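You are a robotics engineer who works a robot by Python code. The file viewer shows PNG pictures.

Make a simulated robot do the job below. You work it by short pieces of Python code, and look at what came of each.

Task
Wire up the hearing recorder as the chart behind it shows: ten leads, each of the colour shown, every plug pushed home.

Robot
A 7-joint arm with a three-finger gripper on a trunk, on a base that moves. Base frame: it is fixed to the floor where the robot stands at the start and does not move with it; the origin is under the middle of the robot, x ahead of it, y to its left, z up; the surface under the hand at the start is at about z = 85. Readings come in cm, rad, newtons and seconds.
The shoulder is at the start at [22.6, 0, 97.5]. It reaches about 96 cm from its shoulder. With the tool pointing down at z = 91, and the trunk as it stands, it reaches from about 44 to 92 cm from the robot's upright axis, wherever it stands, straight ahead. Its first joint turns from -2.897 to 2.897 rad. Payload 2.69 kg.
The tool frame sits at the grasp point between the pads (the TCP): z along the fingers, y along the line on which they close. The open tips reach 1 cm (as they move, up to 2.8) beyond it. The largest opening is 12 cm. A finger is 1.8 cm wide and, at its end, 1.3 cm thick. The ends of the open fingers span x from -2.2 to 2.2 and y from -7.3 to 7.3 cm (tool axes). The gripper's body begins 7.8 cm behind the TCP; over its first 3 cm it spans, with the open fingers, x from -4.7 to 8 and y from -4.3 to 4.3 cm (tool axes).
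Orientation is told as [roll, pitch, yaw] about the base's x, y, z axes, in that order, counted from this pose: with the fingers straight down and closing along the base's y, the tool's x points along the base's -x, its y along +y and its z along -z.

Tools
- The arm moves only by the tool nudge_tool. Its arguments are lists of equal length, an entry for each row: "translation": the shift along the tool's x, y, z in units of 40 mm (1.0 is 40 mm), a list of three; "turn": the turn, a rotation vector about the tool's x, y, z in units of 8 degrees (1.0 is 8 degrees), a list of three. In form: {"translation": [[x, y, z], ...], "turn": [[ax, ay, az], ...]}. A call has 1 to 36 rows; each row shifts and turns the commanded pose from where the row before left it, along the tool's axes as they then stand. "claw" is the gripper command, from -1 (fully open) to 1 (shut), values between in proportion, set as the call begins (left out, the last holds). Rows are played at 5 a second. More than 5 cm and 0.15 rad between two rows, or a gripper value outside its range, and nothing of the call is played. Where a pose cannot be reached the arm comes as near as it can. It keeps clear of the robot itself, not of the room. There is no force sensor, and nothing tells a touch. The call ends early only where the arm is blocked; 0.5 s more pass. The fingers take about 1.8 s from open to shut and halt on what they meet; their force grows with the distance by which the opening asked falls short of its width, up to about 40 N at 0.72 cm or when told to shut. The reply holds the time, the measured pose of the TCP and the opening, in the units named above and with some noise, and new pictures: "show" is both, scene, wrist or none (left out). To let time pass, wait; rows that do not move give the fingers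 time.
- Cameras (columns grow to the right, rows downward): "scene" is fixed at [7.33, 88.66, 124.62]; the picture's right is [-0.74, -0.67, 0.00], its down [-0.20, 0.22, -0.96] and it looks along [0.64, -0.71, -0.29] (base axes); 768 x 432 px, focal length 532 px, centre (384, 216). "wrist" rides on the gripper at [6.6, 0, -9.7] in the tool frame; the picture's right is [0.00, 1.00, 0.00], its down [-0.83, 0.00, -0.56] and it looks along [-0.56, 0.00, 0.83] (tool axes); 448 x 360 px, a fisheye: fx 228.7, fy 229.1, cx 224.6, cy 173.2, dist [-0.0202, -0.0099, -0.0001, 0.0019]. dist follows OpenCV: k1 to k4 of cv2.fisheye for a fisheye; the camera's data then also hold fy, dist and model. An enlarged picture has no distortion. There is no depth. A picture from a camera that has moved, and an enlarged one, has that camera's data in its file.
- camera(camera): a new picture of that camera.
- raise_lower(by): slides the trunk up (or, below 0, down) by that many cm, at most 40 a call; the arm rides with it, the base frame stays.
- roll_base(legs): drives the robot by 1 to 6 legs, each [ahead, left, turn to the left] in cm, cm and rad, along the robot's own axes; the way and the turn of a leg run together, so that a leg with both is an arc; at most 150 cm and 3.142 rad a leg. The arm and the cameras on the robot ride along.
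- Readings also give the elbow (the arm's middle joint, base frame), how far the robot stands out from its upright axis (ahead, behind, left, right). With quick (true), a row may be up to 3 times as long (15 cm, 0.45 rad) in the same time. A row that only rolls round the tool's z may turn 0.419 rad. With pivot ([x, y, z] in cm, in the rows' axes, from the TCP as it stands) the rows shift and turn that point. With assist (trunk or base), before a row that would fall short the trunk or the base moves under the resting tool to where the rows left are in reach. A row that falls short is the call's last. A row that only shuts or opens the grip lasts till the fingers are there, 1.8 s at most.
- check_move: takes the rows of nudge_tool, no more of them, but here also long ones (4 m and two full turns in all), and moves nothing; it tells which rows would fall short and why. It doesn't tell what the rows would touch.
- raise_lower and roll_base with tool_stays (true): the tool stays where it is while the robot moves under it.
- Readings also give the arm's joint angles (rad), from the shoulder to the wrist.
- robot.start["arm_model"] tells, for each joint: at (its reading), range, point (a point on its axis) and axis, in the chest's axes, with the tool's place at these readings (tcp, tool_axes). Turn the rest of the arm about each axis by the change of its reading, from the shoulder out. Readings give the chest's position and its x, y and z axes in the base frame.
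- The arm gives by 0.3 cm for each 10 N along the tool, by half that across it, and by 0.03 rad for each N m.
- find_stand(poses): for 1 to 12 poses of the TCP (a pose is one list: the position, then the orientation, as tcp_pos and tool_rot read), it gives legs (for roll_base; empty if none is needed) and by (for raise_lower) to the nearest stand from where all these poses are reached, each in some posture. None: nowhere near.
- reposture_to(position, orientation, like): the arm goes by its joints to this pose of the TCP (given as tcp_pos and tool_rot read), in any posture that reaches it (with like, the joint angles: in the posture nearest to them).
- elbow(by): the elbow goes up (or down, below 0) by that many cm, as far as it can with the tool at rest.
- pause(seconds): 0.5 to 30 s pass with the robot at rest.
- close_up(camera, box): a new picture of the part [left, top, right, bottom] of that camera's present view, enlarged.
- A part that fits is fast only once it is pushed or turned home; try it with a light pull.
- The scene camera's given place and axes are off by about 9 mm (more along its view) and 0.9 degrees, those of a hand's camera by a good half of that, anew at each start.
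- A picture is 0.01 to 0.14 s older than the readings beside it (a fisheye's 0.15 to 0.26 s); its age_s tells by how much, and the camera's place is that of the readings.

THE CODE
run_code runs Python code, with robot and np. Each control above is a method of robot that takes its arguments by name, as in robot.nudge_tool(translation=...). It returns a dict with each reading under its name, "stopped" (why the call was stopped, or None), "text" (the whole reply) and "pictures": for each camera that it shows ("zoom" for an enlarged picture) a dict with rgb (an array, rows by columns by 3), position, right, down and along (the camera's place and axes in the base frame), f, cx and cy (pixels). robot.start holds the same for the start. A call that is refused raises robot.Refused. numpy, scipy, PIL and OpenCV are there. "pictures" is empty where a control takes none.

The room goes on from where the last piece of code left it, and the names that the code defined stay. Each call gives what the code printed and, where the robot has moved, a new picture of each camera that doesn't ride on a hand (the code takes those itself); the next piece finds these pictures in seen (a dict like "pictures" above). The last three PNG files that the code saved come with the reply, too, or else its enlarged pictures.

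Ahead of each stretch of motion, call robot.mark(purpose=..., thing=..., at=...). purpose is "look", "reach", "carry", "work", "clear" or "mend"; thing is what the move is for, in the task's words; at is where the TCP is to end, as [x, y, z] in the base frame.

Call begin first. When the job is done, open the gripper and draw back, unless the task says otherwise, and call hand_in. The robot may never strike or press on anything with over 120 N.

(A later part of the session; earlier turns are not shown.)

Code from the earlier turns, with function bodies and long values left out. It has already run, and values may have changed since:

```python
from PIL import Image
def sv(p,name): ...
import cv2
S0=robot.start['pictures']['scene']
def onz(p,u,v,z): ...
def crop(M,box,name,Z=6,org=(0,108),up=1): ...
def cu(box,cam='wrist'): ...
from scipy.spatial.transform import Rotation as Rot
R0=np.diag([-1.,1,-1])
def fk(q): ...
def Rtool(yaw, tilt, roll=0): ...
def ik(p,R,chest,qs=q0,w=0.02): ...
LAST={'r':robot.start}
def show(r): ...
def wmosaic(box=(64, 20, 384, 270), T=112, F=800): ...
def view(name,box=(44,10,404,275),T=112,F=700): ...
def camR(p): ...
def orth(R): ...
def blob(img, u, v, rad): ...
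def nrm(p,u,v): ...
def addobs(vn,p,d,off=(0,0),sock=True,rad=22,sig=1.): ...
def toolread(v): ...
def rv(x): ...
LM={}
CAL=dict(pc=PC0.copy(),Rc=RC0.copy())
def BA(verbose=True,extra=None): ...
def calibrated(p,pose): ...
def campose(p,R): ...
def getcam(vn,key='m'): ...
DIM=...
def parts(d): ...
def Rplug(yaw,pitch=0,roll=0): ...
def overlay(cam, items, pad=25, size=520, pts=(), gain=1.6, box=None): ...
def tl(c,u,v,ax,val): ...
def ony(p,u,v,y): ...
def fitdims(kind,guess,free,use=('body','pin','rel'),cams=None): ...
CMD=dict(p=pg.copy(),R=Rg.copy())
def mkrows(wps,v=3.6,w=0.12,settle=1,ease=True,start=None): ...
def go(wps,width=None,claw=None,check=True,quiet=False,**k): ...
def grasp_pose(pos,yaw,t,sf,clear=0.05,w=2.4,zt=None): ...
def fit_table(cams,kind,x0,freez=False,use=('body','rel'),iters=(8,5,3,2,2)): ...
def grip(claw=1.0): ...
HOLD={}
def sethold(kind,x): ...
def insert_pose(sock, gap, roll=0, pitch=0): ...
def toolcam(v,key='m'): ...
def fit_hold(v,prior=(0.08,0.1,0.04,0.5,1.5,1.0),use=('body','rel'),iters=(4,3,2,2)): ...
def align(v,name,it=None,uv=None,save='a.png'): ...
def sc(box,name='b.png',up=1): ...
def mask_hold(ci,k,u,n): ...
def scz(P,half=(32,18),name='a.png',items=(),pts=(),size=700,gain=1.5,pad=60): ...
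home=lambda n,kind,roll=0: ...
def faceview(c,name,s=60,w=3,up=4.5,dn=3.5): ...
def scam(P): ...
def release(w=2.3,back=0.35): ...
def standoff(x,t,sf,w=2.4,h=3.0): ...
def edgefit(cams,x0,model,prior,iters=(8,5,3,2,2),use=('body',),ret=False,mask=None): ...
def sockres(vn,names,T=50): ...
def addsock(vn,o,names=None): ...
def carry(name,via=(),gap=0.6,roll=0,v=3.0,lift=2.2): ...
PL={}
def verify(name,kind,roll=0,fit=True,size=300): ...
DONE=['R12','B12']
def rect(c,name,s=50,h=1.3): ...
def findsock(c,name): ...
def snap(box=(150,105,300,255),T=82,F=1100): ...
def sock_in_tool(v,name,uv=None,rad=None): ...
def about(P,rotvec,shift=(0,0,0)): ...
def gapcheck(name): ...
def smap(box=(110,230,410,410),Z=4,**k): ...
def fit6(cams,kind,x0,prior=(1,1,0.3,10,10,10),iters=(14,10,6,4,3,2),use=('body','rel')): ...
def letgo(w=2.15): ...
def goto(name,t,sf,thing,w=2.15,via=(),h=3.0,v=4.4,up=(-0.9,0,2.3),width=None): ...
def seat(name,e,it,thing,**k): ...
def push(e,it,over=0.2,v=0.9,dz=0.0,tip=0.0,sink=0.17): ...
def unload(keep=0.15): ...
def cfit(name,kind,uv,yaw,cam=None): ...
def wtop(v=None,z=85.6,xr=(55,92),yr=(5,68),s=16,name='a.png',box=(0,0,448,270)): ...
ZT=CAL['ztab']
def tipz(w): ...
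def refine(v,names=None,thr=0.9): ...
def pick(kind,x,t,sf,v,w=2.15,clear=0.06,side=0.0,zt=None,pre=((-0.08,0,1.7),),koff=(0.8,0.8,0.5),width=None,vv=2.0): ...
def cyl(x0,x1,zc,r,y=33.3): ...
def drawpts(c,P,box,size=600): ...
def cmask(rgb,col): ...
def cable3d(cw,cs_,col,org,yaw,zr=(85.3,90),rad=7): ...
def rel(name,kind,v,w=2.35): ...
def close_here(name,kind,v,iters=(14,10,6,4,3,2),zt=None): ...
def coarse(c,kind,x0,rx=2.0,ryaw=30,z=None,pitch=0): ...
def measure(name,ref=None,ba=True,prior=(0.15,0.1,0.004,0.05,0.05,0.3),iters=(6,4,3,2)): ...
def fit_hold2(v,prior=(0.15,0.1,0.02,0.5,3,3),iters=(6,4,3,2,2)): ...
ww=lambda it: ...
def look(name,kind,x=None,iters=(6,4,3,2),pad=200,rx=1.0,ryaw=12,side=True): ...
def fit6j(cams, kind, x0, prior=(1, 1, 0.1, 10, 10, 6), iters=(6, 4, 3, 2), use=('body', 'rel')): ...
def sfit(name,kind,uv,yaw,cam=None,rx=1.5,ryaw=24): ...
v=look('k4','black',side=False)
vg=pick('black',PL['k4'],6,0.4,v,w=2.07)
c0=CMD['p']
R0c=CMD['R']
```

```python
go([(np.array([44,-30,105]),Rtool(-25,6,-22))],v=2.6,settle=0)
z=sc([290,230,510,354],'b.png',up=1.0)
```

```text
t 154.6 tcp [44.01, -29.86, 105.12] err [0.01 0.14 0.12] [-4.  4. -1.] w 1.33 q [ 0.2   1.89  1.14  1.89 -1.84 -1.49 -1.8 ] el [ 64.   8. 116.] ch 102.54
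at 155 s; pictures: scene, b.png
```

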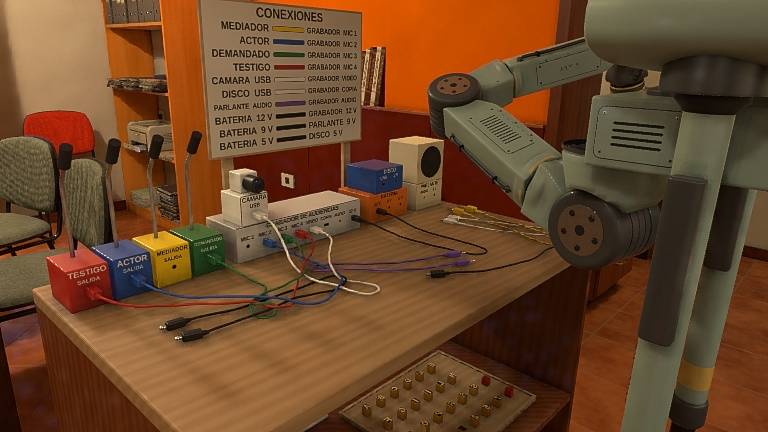

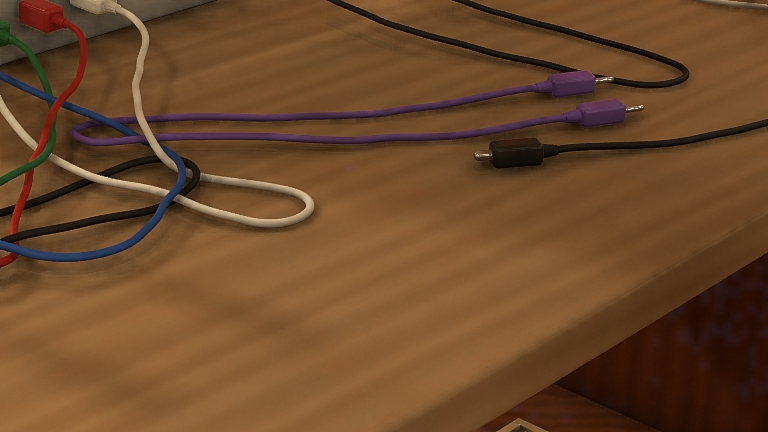

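```python
p,R=insert_pose(LM['B9'],0.95+0.65)
go([(np.array([57,-21,103]),Rtool(-5,6,-10)),(np.array([71,-11,97.5]),Rtool(10,6)),(p+[-4.5,-0.6,1.6],Rtool(4,6)),(p+[-1.2,0,0.1],R),(p,R)],v=4.0,settle=3)
e,it,v=measure('B9',vg)
```

```text
t 158.5 tcp [86.7, -4.95, 90.37] err [-0.    0.18 -0.08] [-4.  1.  0.] w 1.33 q [-0.33  1.72  1.44  1.45 -1.61 -1.67 -1.13] el [ 67.  26. 108.] ch 102.63
  B9 [-0.02 -0.17];  P9 [-0.2  -0.19];  AUDIO [ 0.04 -0.15];  PA [-0.15 -0.18]; pose fix [0.077 0.019 0.083] tool-cmd [0.059 0.178 0.011]
in hand: d [-0.007  0.006 -0.   ] roll,pitch,yaw [ 0.    -0.001 -0.163] res 0.52 136
socket off [ 0.004 -0.008] score 0.91
tip->socket (along, left, up) [ 0.598 -0.178 -0.014] axis yaw,pitch deg [-0.052 -0.03 ]
at 158 s; pictures: scene, m.png
```

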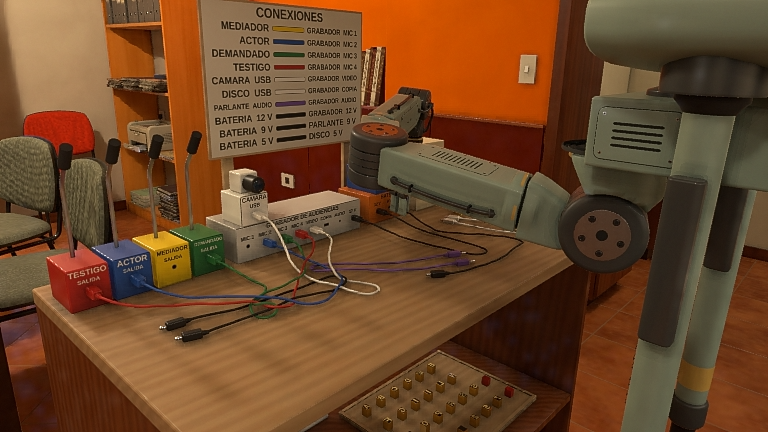

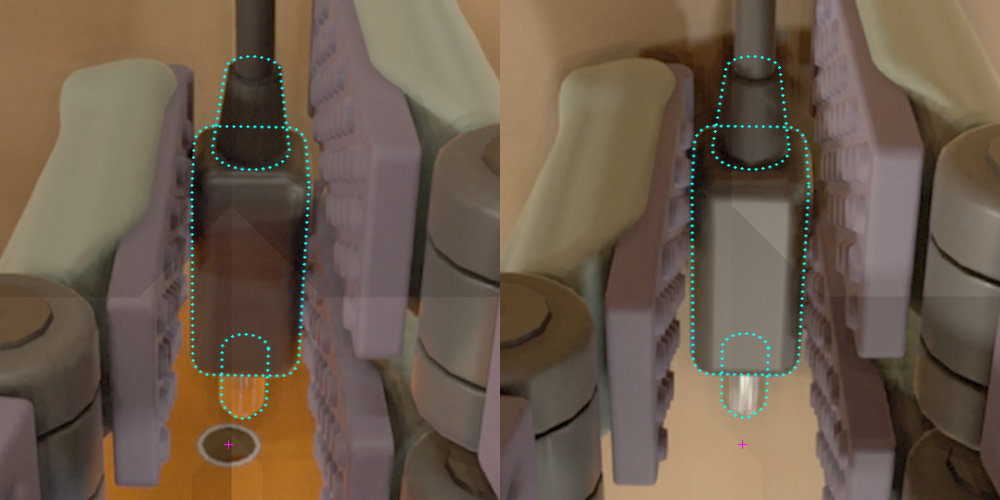

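```python
g,vh=seat('B9',e,it,'push black plug home in BATERIA 9 V',over=0.35,tip=0.005,v=0.6)
M=smap((150,230,406,374),Z=6);crop(M,(155,255,385,350),'b.png',Z=6,org=(150,230),up=1.1)
```

```text
t 159.9 stop None err [-0.48  0.17  0.17] [ 1. 11. -1.] w 1.33
in hand: d [ 0.02   0.003 -0.   ] roll,pitch,yaw [-0.    -0.001 -0.076] res 0.5 126
front gap [ 0.21   0.021 -0.113] chest [1.0, -0.001, 0.001]
at 160 s; pictures: scene, f.png, b.png
```

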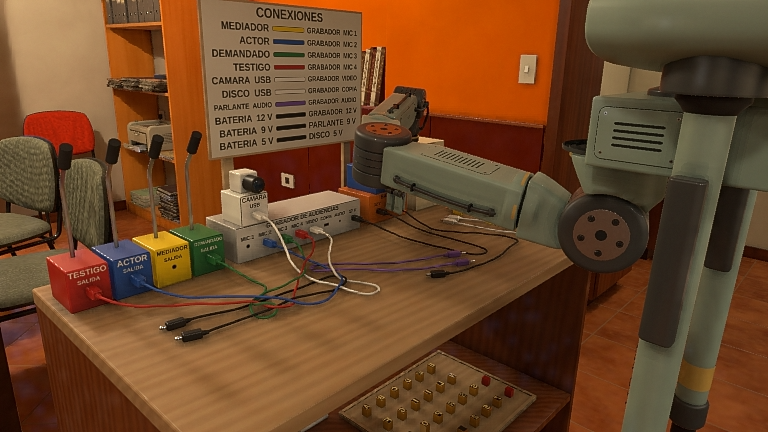

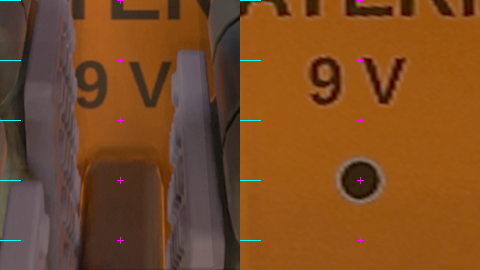

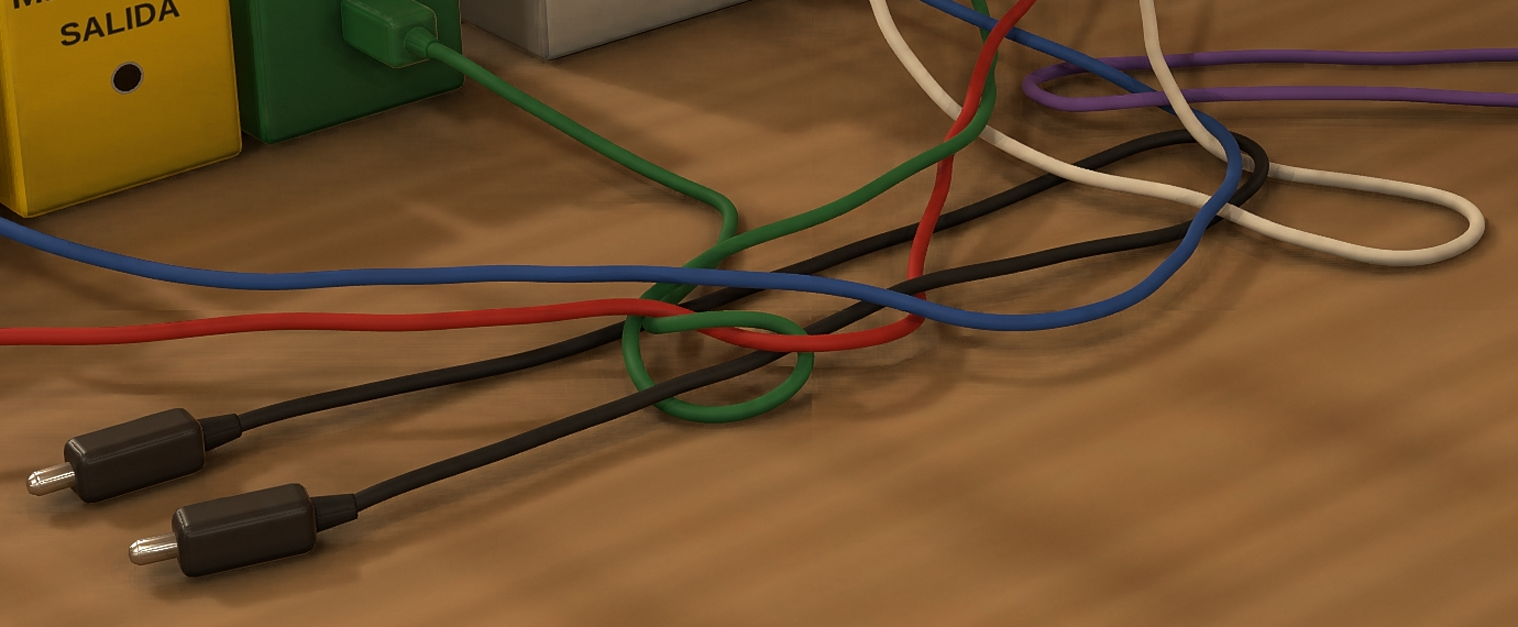

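```python
DONE.append('B9')
Image.fromarray(np.hstack([sfit('k2','black',(191,335),80),sfit('k1','black',(176,324),82),sfit('k3','black',(437,274),70,ryaw=32)])).save('b.png')
robot.mark(purpose='clear',thing='black plug in BATERIA 9 V',at=(CMD['p']+[-2,0,2.5]).round(1).tolist())
unload();letgo(2.1)
goto('k2',6,0.4,'black lead, plug for BATERIA 5 V',via=[(np.array([78,4,97]),Rtool(8,6)),(np.array([72,40,97]),Rtool(55,6))],w=2.1,v=4.6)
v=look('k2','black',side=False)
```

```text
plug6 [72.369 59.196 85.723 71.698  0.428 -3.539] res 0.16 155 lowest {'body': np.float64(-0.03), 'pin': np.float64(0.35), 'rel': np.float64(0.2)}
plug [72.393 59.182 70.955 85.107] res 0.37 156
plug6 [76.827 59.273 85.719 82.309  0.025 -2.674] res 0.15 153 lowest {'body': np.float64(-0.01), 'pin': np.float64(0.34), 'rel': np.float64(0.21)}
plug [76.85  59.264 82.155 85.107] res 0.33 152
plug6 [61.411 16.557 85.713 56.042  0.3   -2.08 ] res 0.2 130 lowest {'body': np.float64(-0.02), 'pin': np.float64(0.34), 'rel': np.float64(0.19)}
plug [61.42  16.551 55.387 85.107] res 0.29 130
back 0.38
open t 161.3 w 2.1
t 165.4 tcp [71.26, 56.04, 91.09] err [0.05 0.28 0.05] [-2. -3.  1.] w 2.1 q [-1.58  1.73  1.41  1.65 -1.64 -1.68 -1.32] el [ 35.  54. 109.] ch 102.56
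plug6 [72.493 59.085 85.706 71.275 -1.588 -0.116] res 0.24 143 lowest {'body': np.float64(0.0), 'pin': np.float64(0.31), 'rel': np.float64(0.27)}
plug [72.494 59.101 71.256 85.107] res 0.33 140
at 165 s; pictures: scene, b.png, l.png
```

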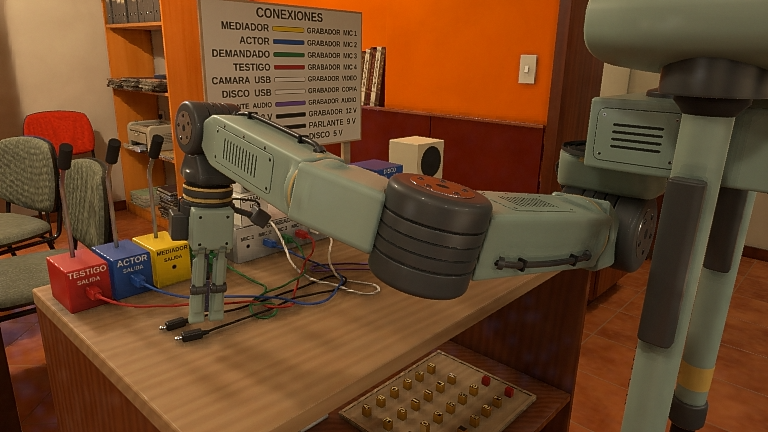

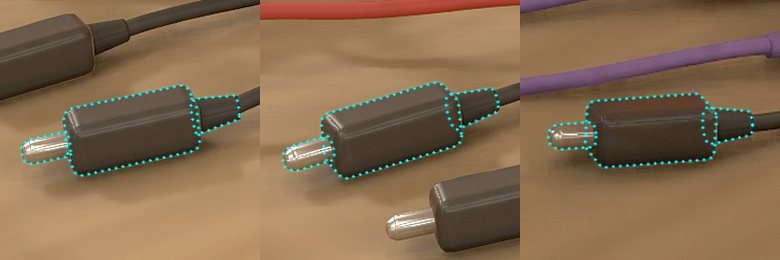

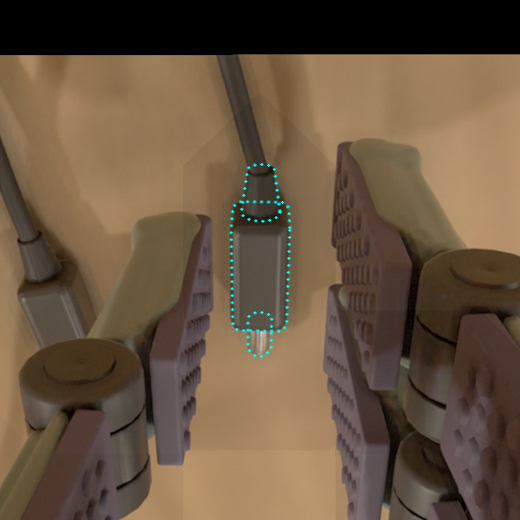

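```python
ST=[(np.array([71.5,61,92]),Rtool(75,14)),(np.array([68.5,69,106]),Rtool(85,42)),(np.array([65,73,120]),Rtool(90,62)),(np.array([62,73,134]),Rtool(92,76)),(np.array([60,69,146]),Rtool(92,88))]
def chk(wps,start=None):
    p,R=start or (CMD['p'],CMD['R']);tr=[];tu=[]
    for p_,R_ in wps:
        tr.append((R.T@(p_-p)/4).tolist());tu.append((Rot.from_matrix(R.T@R_).as_rotvec()/np.radians(8)).tolist());p,R=p_,R_
    print(robot.check_move(translation=tr,turn=tu)['text'])
chk(ST)
vg=pick('black',PL['k2'],6,0.4,v,w=2.1)
robot.mark(purpose='carry',thing='black lead out of the tangle, to BATERIA 5 V',at=insert_pose(LM['B5'],0)[0].round(1).tolist())
go(ST[:3],v=3.0,settle=0)
z=sc([130,210,420,373],'b.png',up=1.5)
```

```text
every row is in reach
t 166.5 tcp [71.49, 56.23, 88.04] err [-0.1   0.03  0.04] [-2. -3. -4.] w 2.1 q [-1.58  1.69  1.45  1.66 -1.6  -1.65 -1.32] el [ 35.  53. 107.] ch 102.56
grip t 167.5 tcp [71.48, 56.23, 88.02] err [-0.11  0.03  0.02] w 1.33 None
in hand: d [-0.113 -0.002  0.   ] roll,pitch,yaw [ 0.    -0.    -0.089] res 0.69 132
grasp pose - plan [-0.072 -0.149 -0.017]
t 171.0 tcp [64.89, 73.14, 119.99] err [-0.11  0.14 -0.01] [1. 6. 4.] w 1.33 q [-1.66  1.93  1.17  1.58 -0.83 -1.8  -1.27] el [ 32.  51. 117.] ch 102.83
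at 171 s; pictures: scene, g.png, b.png
```

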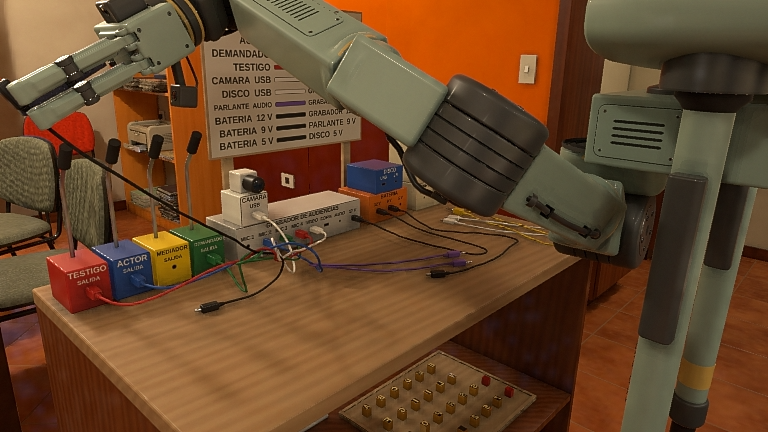

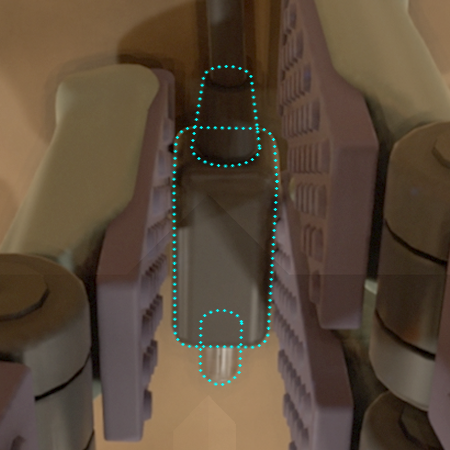

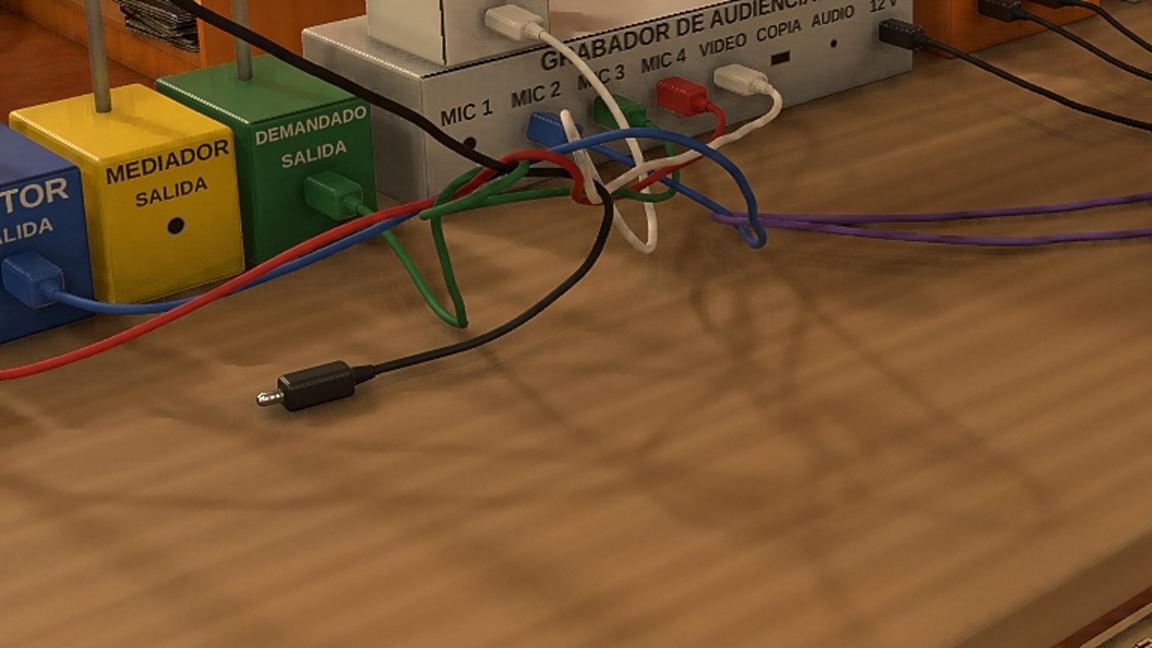

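```python
go([ST[3],(np.array([61.5,72.5,137]),Rtool(92,79))],v=2.0,settle=0)
print(LAST['r']['chest axes'])
z=sc([170,195,380,313],'b.png',up=1.5)
```

```text
t 173.6 tcp [61.54, 72.58, 137.25] err [0.04 0.08 0.25] [1. 2. 0.] w 1.33 q [-1.57  1.96  0.91  1.45 -0.44 -1.84 -0.94] el [ 34.  51. 119.] ch 102.86
[[1.0, -0.0009, 0.0], [0.0009, 1.0, 0.0001], [0.0, -0.0001, 1.0]]
at 174 s; pictures: scene, b.png
```

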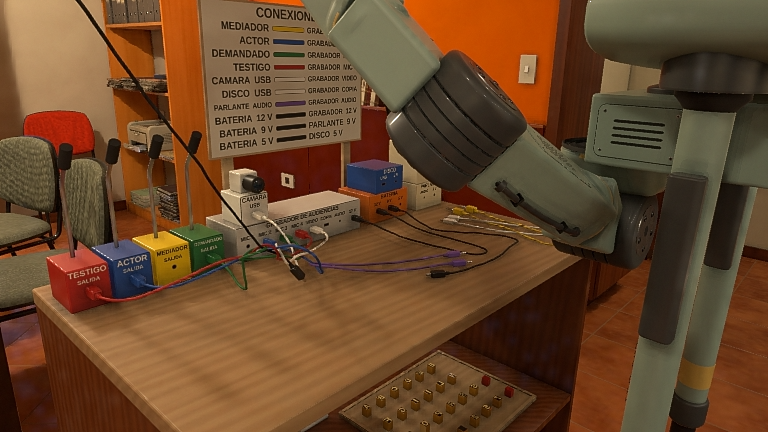

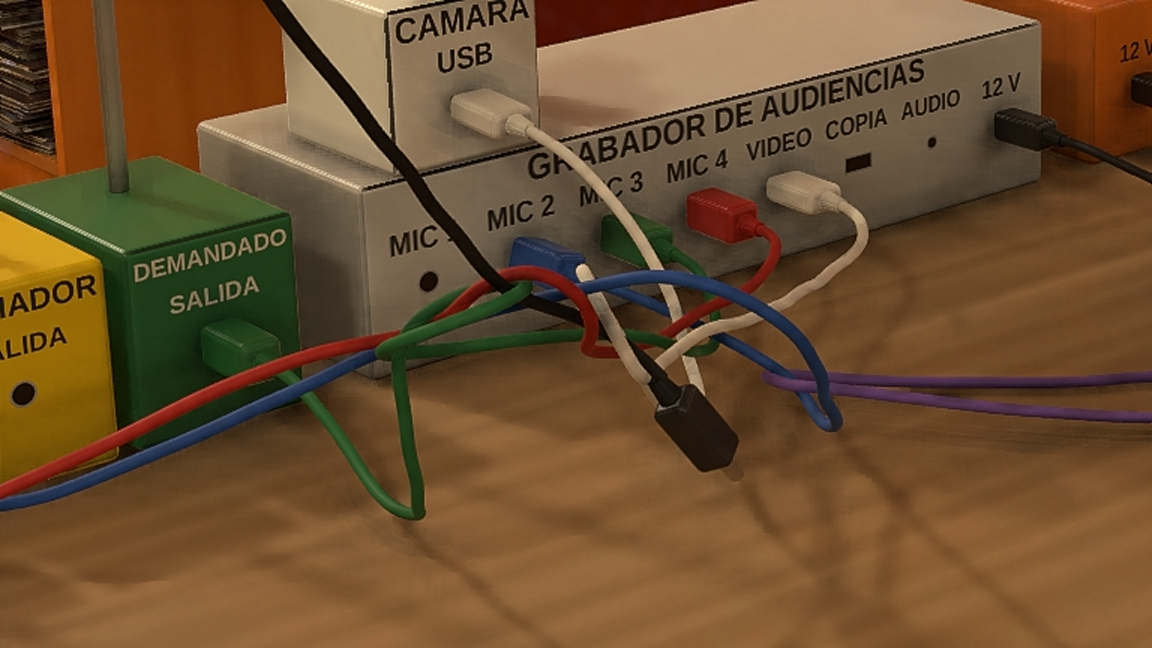

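```python
go([(np.array([60,76,140.5]),Rtool(92,80))],v=0.8,settle=1)
print(LAST['r']['chest axes'])
z=sc([170,195,380,313],'b.png',up=1.5)
```

```text
t 176.6 tcp [60.25, 76.11, 140.57] err [0.25 0.11 0.07] [-4.  1.  1.] w 1.33 q [-1.5   1.95  0.82  1.28 -0.33 -1.74 -0.79] el [ 36.  50. 119.] ch 102.78
[[1.0, -0.001, -0.0002], [0.001, 1.0, 0.0], [0.0002, 0.0, 1.0]]
at 177 s; pictures: scene, b.png
```

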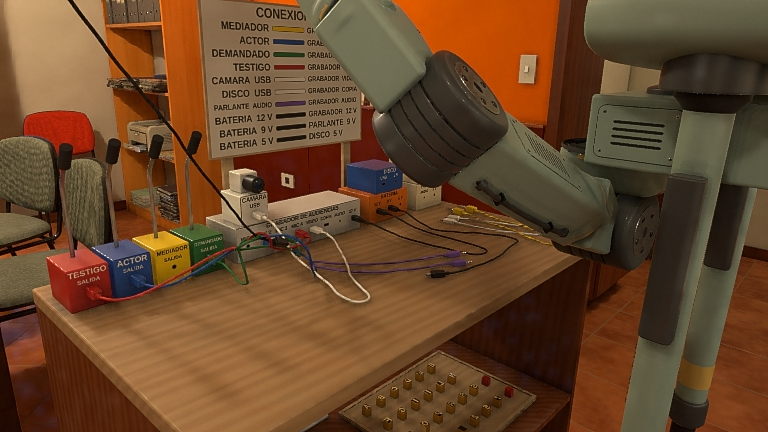

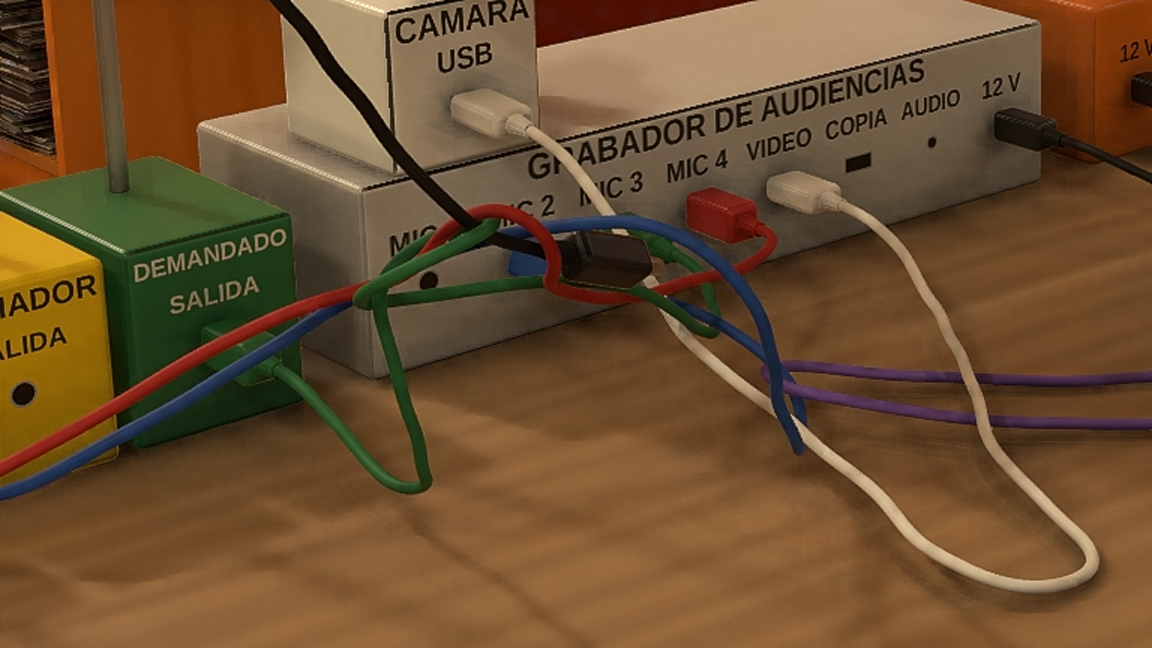

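```python
go([(np.array([59.2,78.3,142.3]),Rtool(92,81))],v=0.7,settle=1)
print(LAST['r']['chest axes'])
z=sc([150,190,380,319],'b.png',up=1.4)
```

```text
t 178.7 tcp [59.35, 78.46, 142.32] err [0.15 0.16 0.02] [-1.  4. -1.] w 1.33 q [-1.46  1.95  0.76  1.17 -0.25 -1.67 -0.7 ] el [ 38.  50. 118.] ch 102.56
[[1.0, -0.0009, -0.0002], [0.0009, 1.0, -0.0001], [0.0002, 0.0001, 1.0]]
at 179 s; pictures: scene, b.png
```

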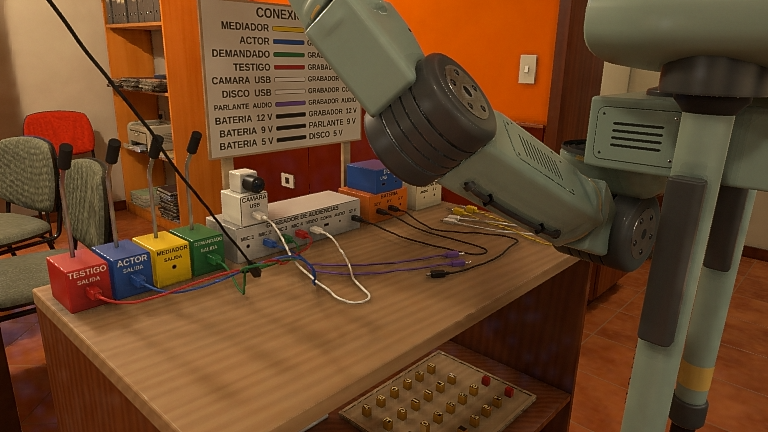

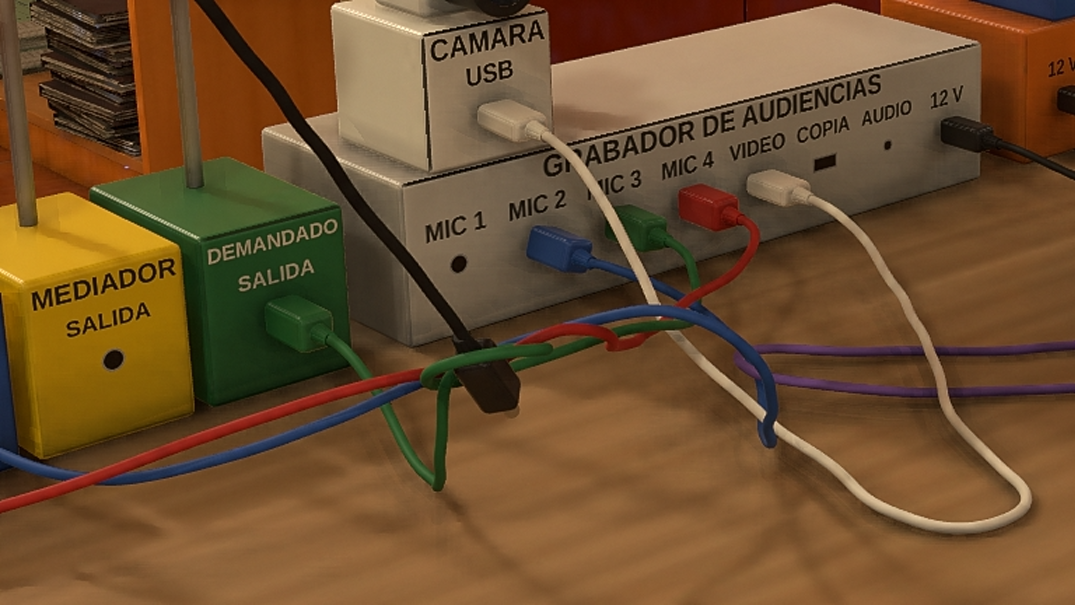

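```python
go([(np.array([58.3,78.6,146.3]),Rtool(92,83))],v=0.8,settle=2)
print(LAST['r']['chest axes'])
z=sc([110,190,380,342],'b.png',up=1.4)
```

```text
t 181.1 tcp [58.49, 78.77, 146.25] err [ 0.19  0.17 -0.05] [-2.  1. -1.] w 1.33 q [-1.38  1.97  0.65  1.05 -0.12 -1.61 -0.59] el [ 40.  49. 119.] ch 102.73
[[1.0, -0.0009, -0.0001], [0.0009, 1.0, -0.0001], [0.0001, 0.0001, 1.0]]
at 181 s; pictures: scene, b.png
```

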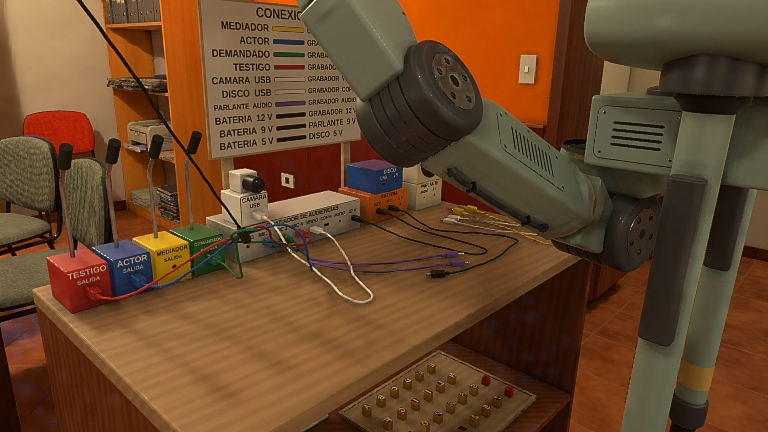

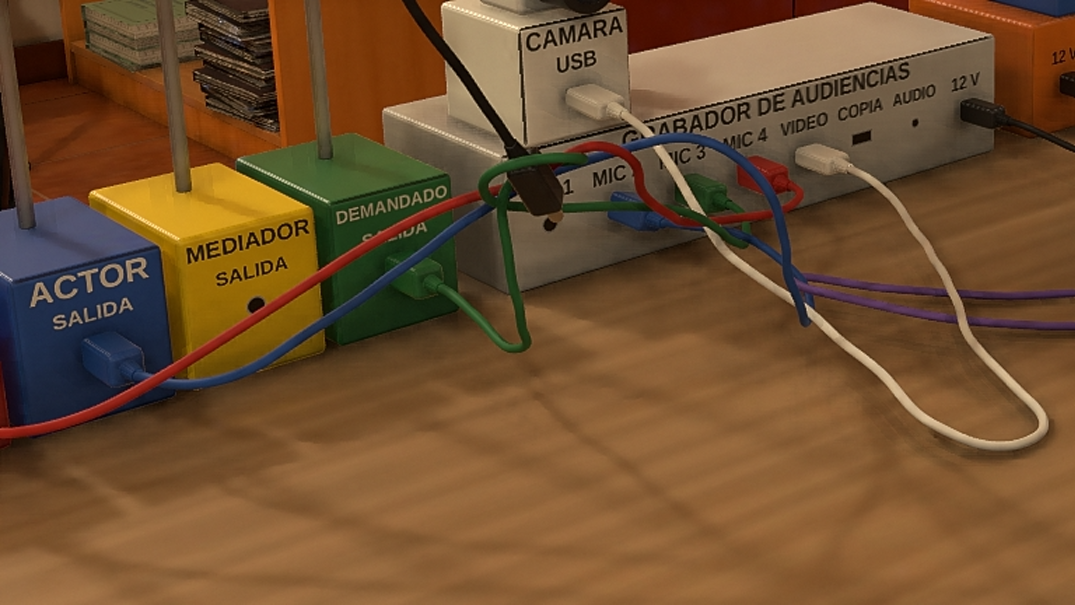

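```python
go([(np.array([57.6,78.8,149.5]),Rtool(92,85))],v=0.8,settle=2)
print(LAST['r']['chest axes'])
z=sc([110,170,380,322],'b.png',up=1.4)
```

```text
t 182.8 tcp [57.74, 78.87, 149.48] err [ 0.14  0.07 -0.02] [-2.  3. -2.] w 1.33 q [-1.33  2.02  0.6   0.95 -0.06 -1.55 -0.52] el [ 41.  48. 121.] ch 102.76
[[1.0, -0.001, -0.0002], [0.001, 1.0, 0.0001], [0.0002, -0.0001, 1.0]]
at 183 s; pictures: scene, b.png
```

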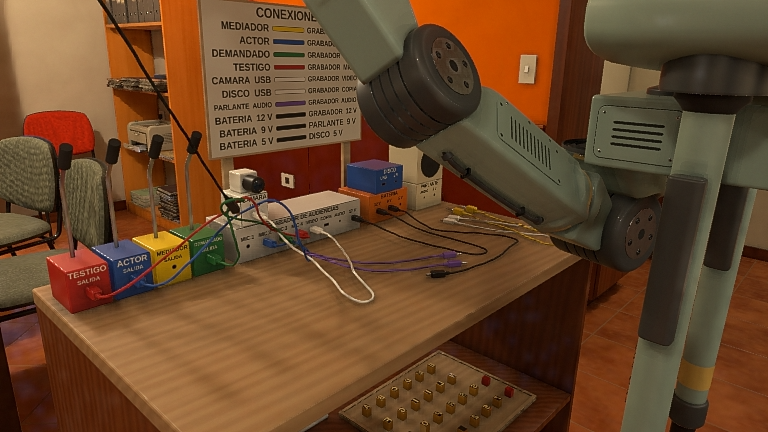

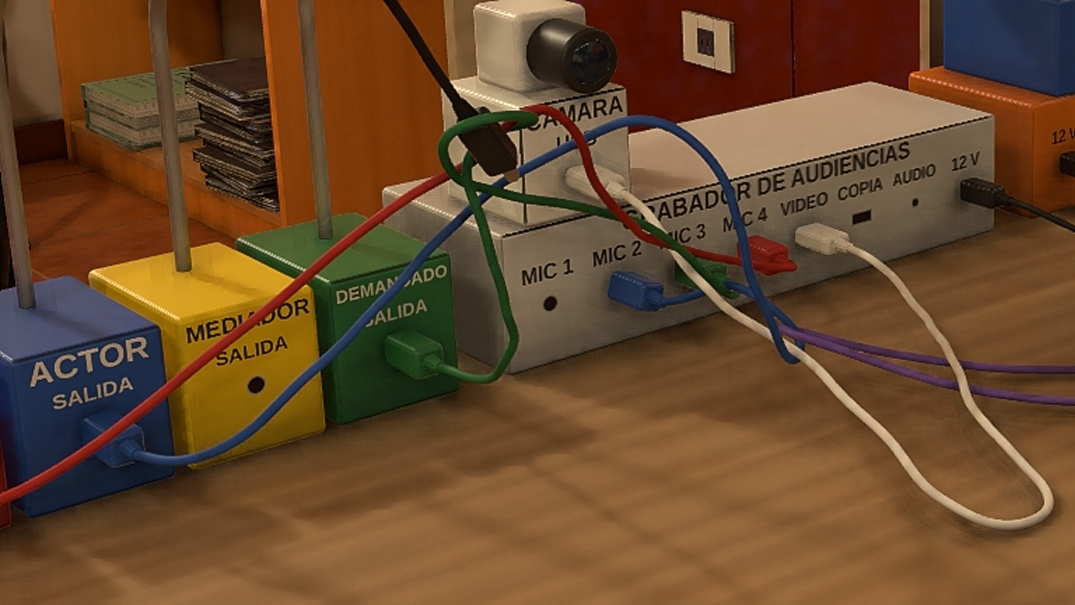

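```python
z=cu([190,175,318,247],'scene');Image.fromarray((255*(cv2.resize(z['rgb'][20:340,100:560],None,fx=2.4,fy=2.4,interpolation=cv2.INTER_CUBIC)/255.)**0.55).astype(np.uint8)).save('a.png')
w=robot.camera(camera='wrist')['pictures']['wrist'];sv(w,'b.png')
```

```text
at 183 s; pictures: a.png, b.png
```

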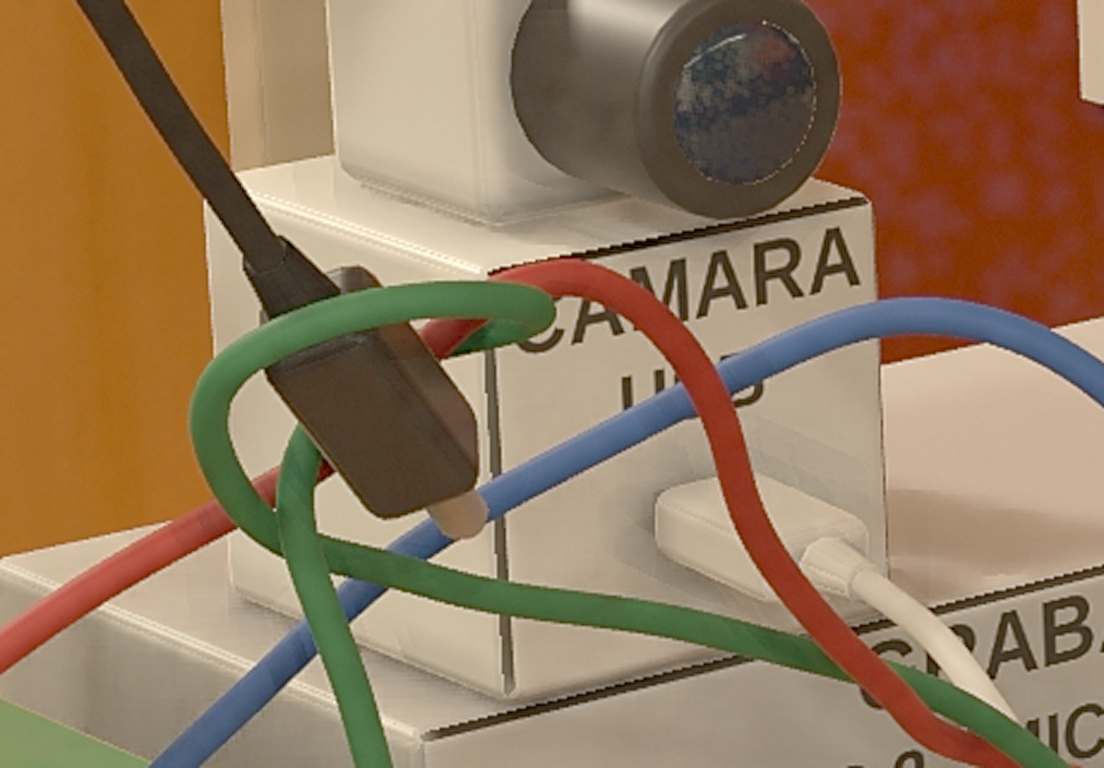

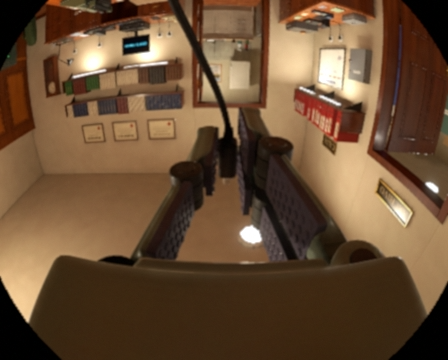

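```python
go([(np.array([56.6,79.4,151.1]),Rtool(92,85))],v=0.6,settle=2)
print(LAST['r']['chest axes'])
z=sc([80,150,380,320],'b.png',up=1.4)
```

```text
t 184.3 tcp [56.87, 79.42, 151.0] err [ 0.27  0.02 -0.1 ] [-5.  3. -7.] w 1.33 q [-1.26  2.04  0.48  0.86  0.07 -1.51 -0.43] el [ 43.  47. 122.] ch 102.73
[[1.0, -0.001, -0.0004], [0.001, 1.0, 0.0001], [0.0004, -0.0001, 1.0]]
at 184 s; pictures: scene, b.png
```

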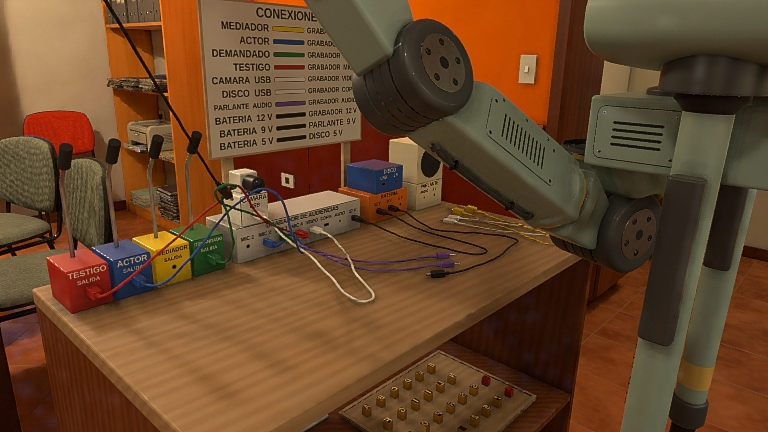

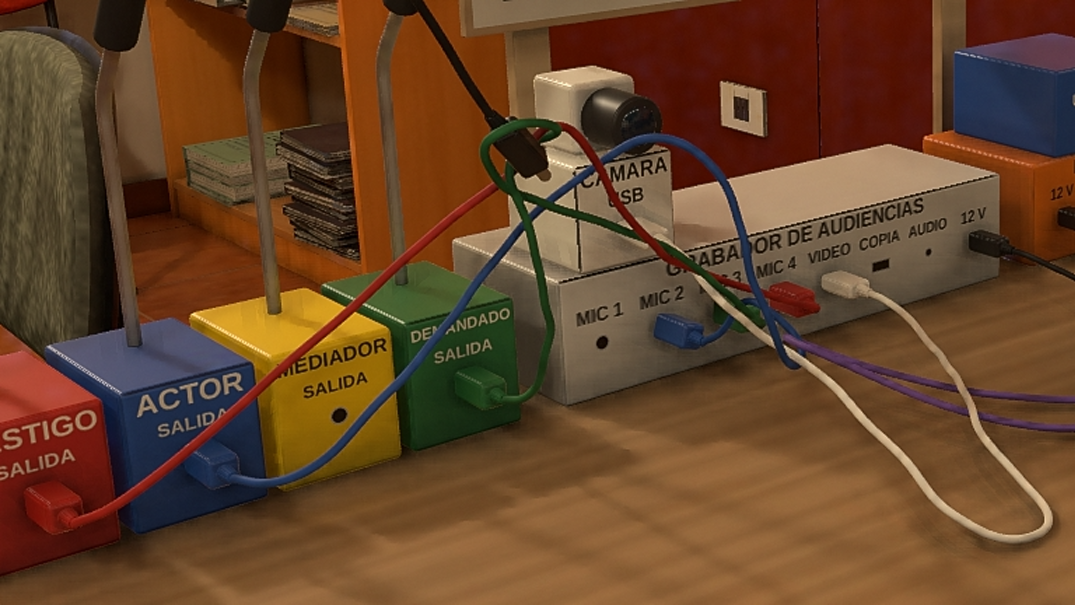

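```python
qa=np.array(LAST['r']['joint angles']);CH=np.array([21.6,18,102.7])
qb,e_,el=ik(np.array([63,-6,113.]),Rtool(-15,14,-25),CH,np.array([-0.39,1.95,1.1,1.9,-2.0,-1.5,-1.34]));print(qb,e_)
Hk=np.array([73,45,87.])
for s in np.linspace(0,1,7):
    a,b,pts=fk(qa+(qb-qa)*s);Rr=b@R0.T;print((a+CH).round(0),np.linalg.norm(a+CH-Hk).round(0),(b[:,2]).round(2),(b@HOLD['R'][:,0]).round(2))
```

```text
[-0.656  1.884  0.837  2.027 -2.074 -1.552 -1.407] 7.195150238100663e-06
[ 57.  79. 151.] 75.0 [-0.03  1.   -0.09] [-0.    0.19  0.98]
[ 73.  68. 150.] 68.0 [ 0.43  0.9  -0.09] [-0.04  0.24  0.97]
[ 85.  52. 147.] 62.0 [ 0.78  0.61 -0.15] [0.06 0.33 0.94]
[ 90.  33. 141.] 58.0 [ 0.94  0.2  -0.29] [0.3  0.38 0.87]
[ 87.  15. 132.] 56.0 [ 0.85 -0.19 -0.49] [0.62 0.29 0.73]
[ 77.   1. 122.] 57.0 [ 0.55 -0.44 -0.71] [0.87 0.07 0.48]
[ 63.  -6. 113.] 58.0 [ 0.13 -0.46 -0.88] [ 0.97 -0.2   0.13]
at 184 s; pictures: none, as the robot has not moved
```

```python
WP=[(np.array([60,66,142.]),Rtool(85,75)),(np.array([69,42,139.]),Rtool(45,60)),(np.array([69,15,128.]),Rtool(5,42,-12)),(np.array([64,-4,114.]),Rtool(-15,18,-25))]
robot.mark(purpose='mend',thing='black plug caught in the green loop',at=[64,-4,114])
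go(WP,v=3.8,settle=1)
print(LAST['r']['chest axes'])
z=sc([160,205,400,340],'b.png',up=1.5)
```

```text
CHECK: would fall short: row 22, 23, 24, 25, 26, 27 (row 22: the arm would meet the robot's body; short by 1.2 cm and 0.035 rad; another posture of the arm reaches the last pose; with assist the robot looks for a place from which the rows are in reach)
[[1.0, -0.001, -0.0004], [0.001, 1.0, 0.0001], [0.0004, -0.0001, 1.0]]
at 184 s; pictures: scene, b.png
```

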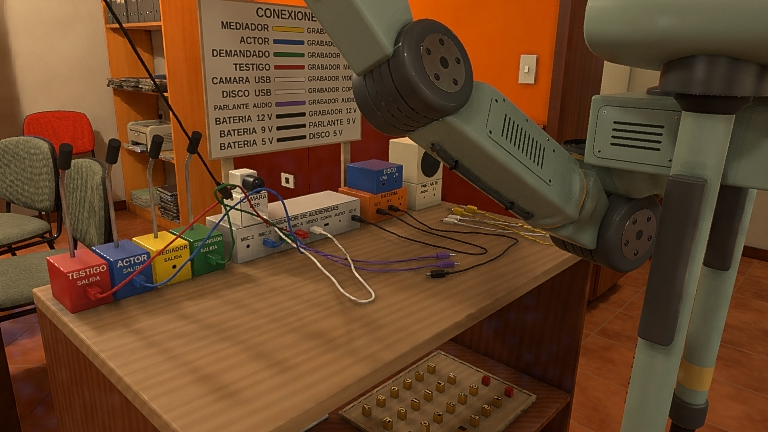

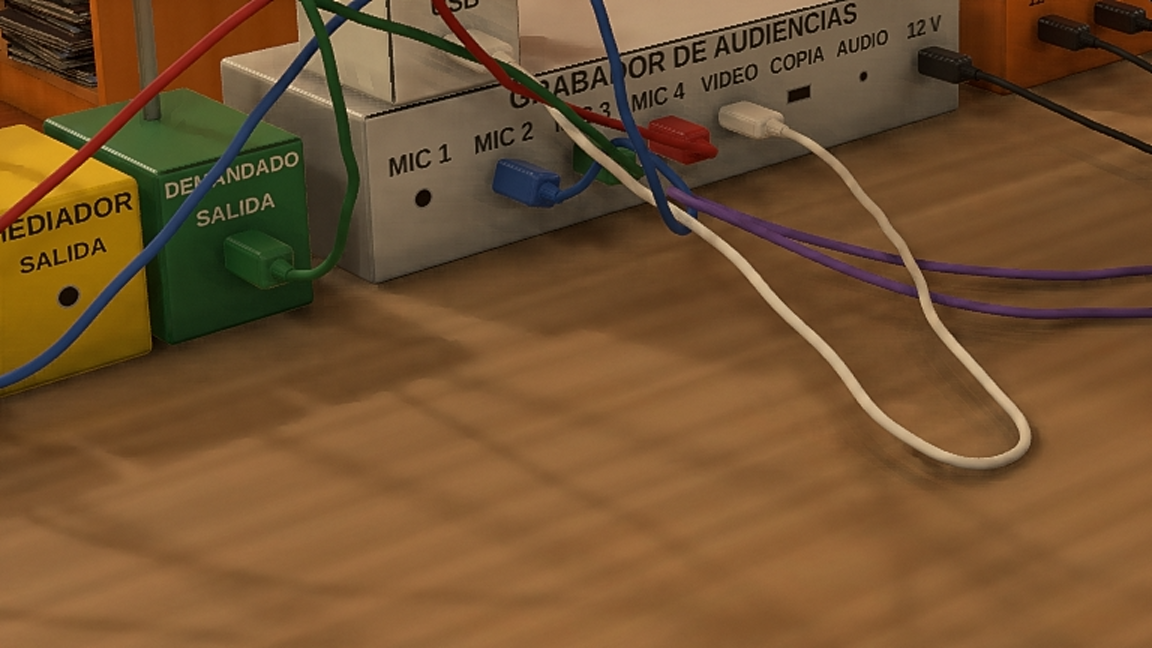

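```python
WP=[(np.array([62,67,142.]),Rtool(82,74)),(np.array([76,44,137.]),Rtool(42,58)),(np.array([77,16,126.]),Rtool(3,40,-12)),(np.array([66,-4,113.]),Rtool(-15,18,-25))]
r=go(WP,v=3.8,settle=1)
if r: print(LAST['r']['chest axes']);z=sc([160,205,400,340],'b.png',up=1.5)
```

```text
t 191.1 tcp [66.0, -3.88, 112.99] err [ 0.    0.12 -0.01] [0. 4. 0.] w 1.33 q [-0.62  1.77  0.78  2.02 -1.94 -1.66 -1.39] el [ 61.  36. 112.] ch 102.54
[[1.0, -0.0009, 0.0], [0.0009, 1.0, -0.0001], [0.0, 0.0001, 1.0]]
at 191 s; pictures: scene, b.png
```

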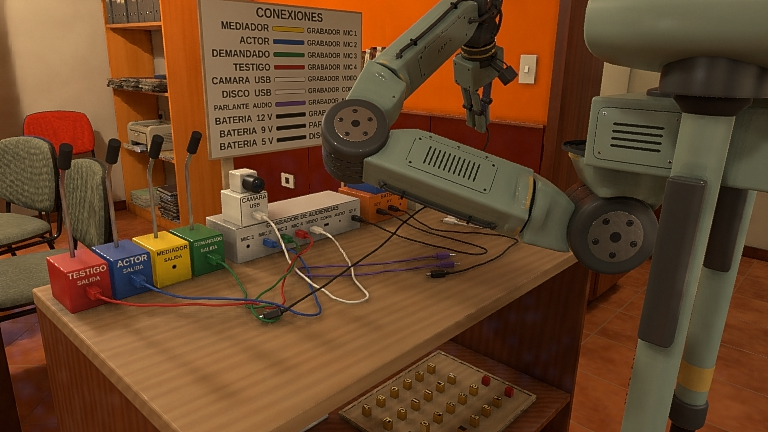

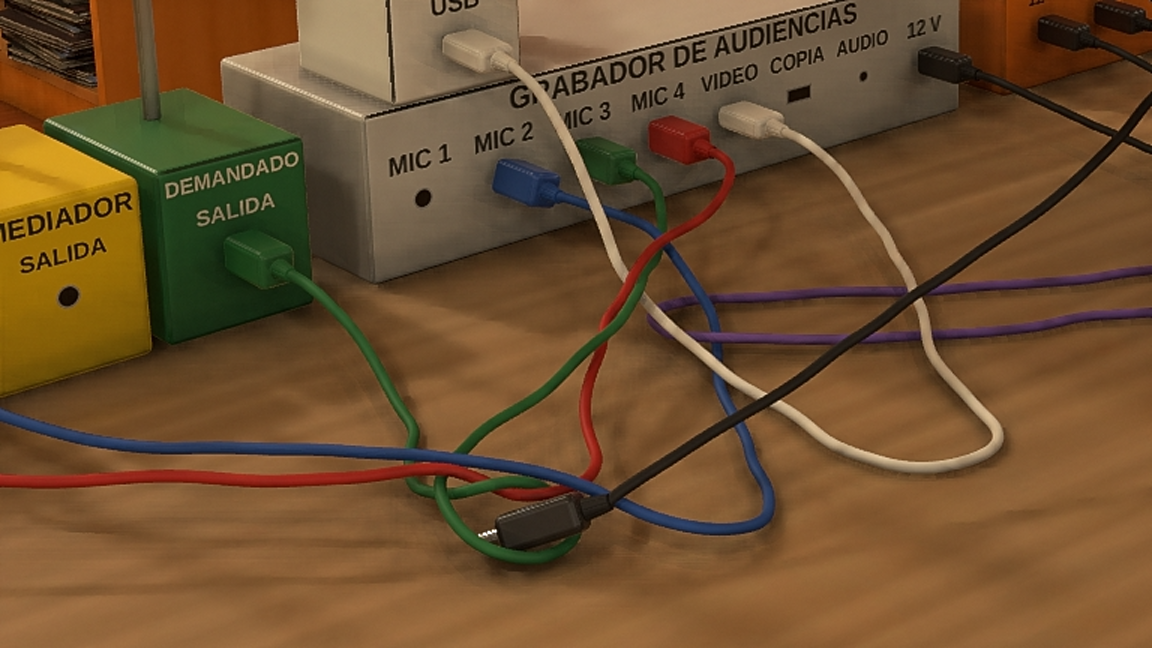

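```python
robot.mark(purpose='carry',thing='black lead off the tangle, to BATERIA 5 V',at=insert_pose(LM['B5'],0)[0].round(1).tolist())
r=go([(np.array([52,-11,112.]),Rtool(-25,12,-25)),(np.array([38,-21,109.]),Rtool(-35,8,-25))],v=3.4,settle=1)
if r: z=sc([230,215,490,361],'b.png',up=1.2)
```

```text
t 194.3 tcp [38.16, -21.02, 109.1] err [ 0.16 -0.02  0.1 ] [-3.  4. -0.] w 1.33 q [ 0.06  1.9   0.9   2.13 -2.   -1.5  -1.82] el [ 65.  13. 117.] ch 102.78
at 194 s; pictures: scene, b.png
```

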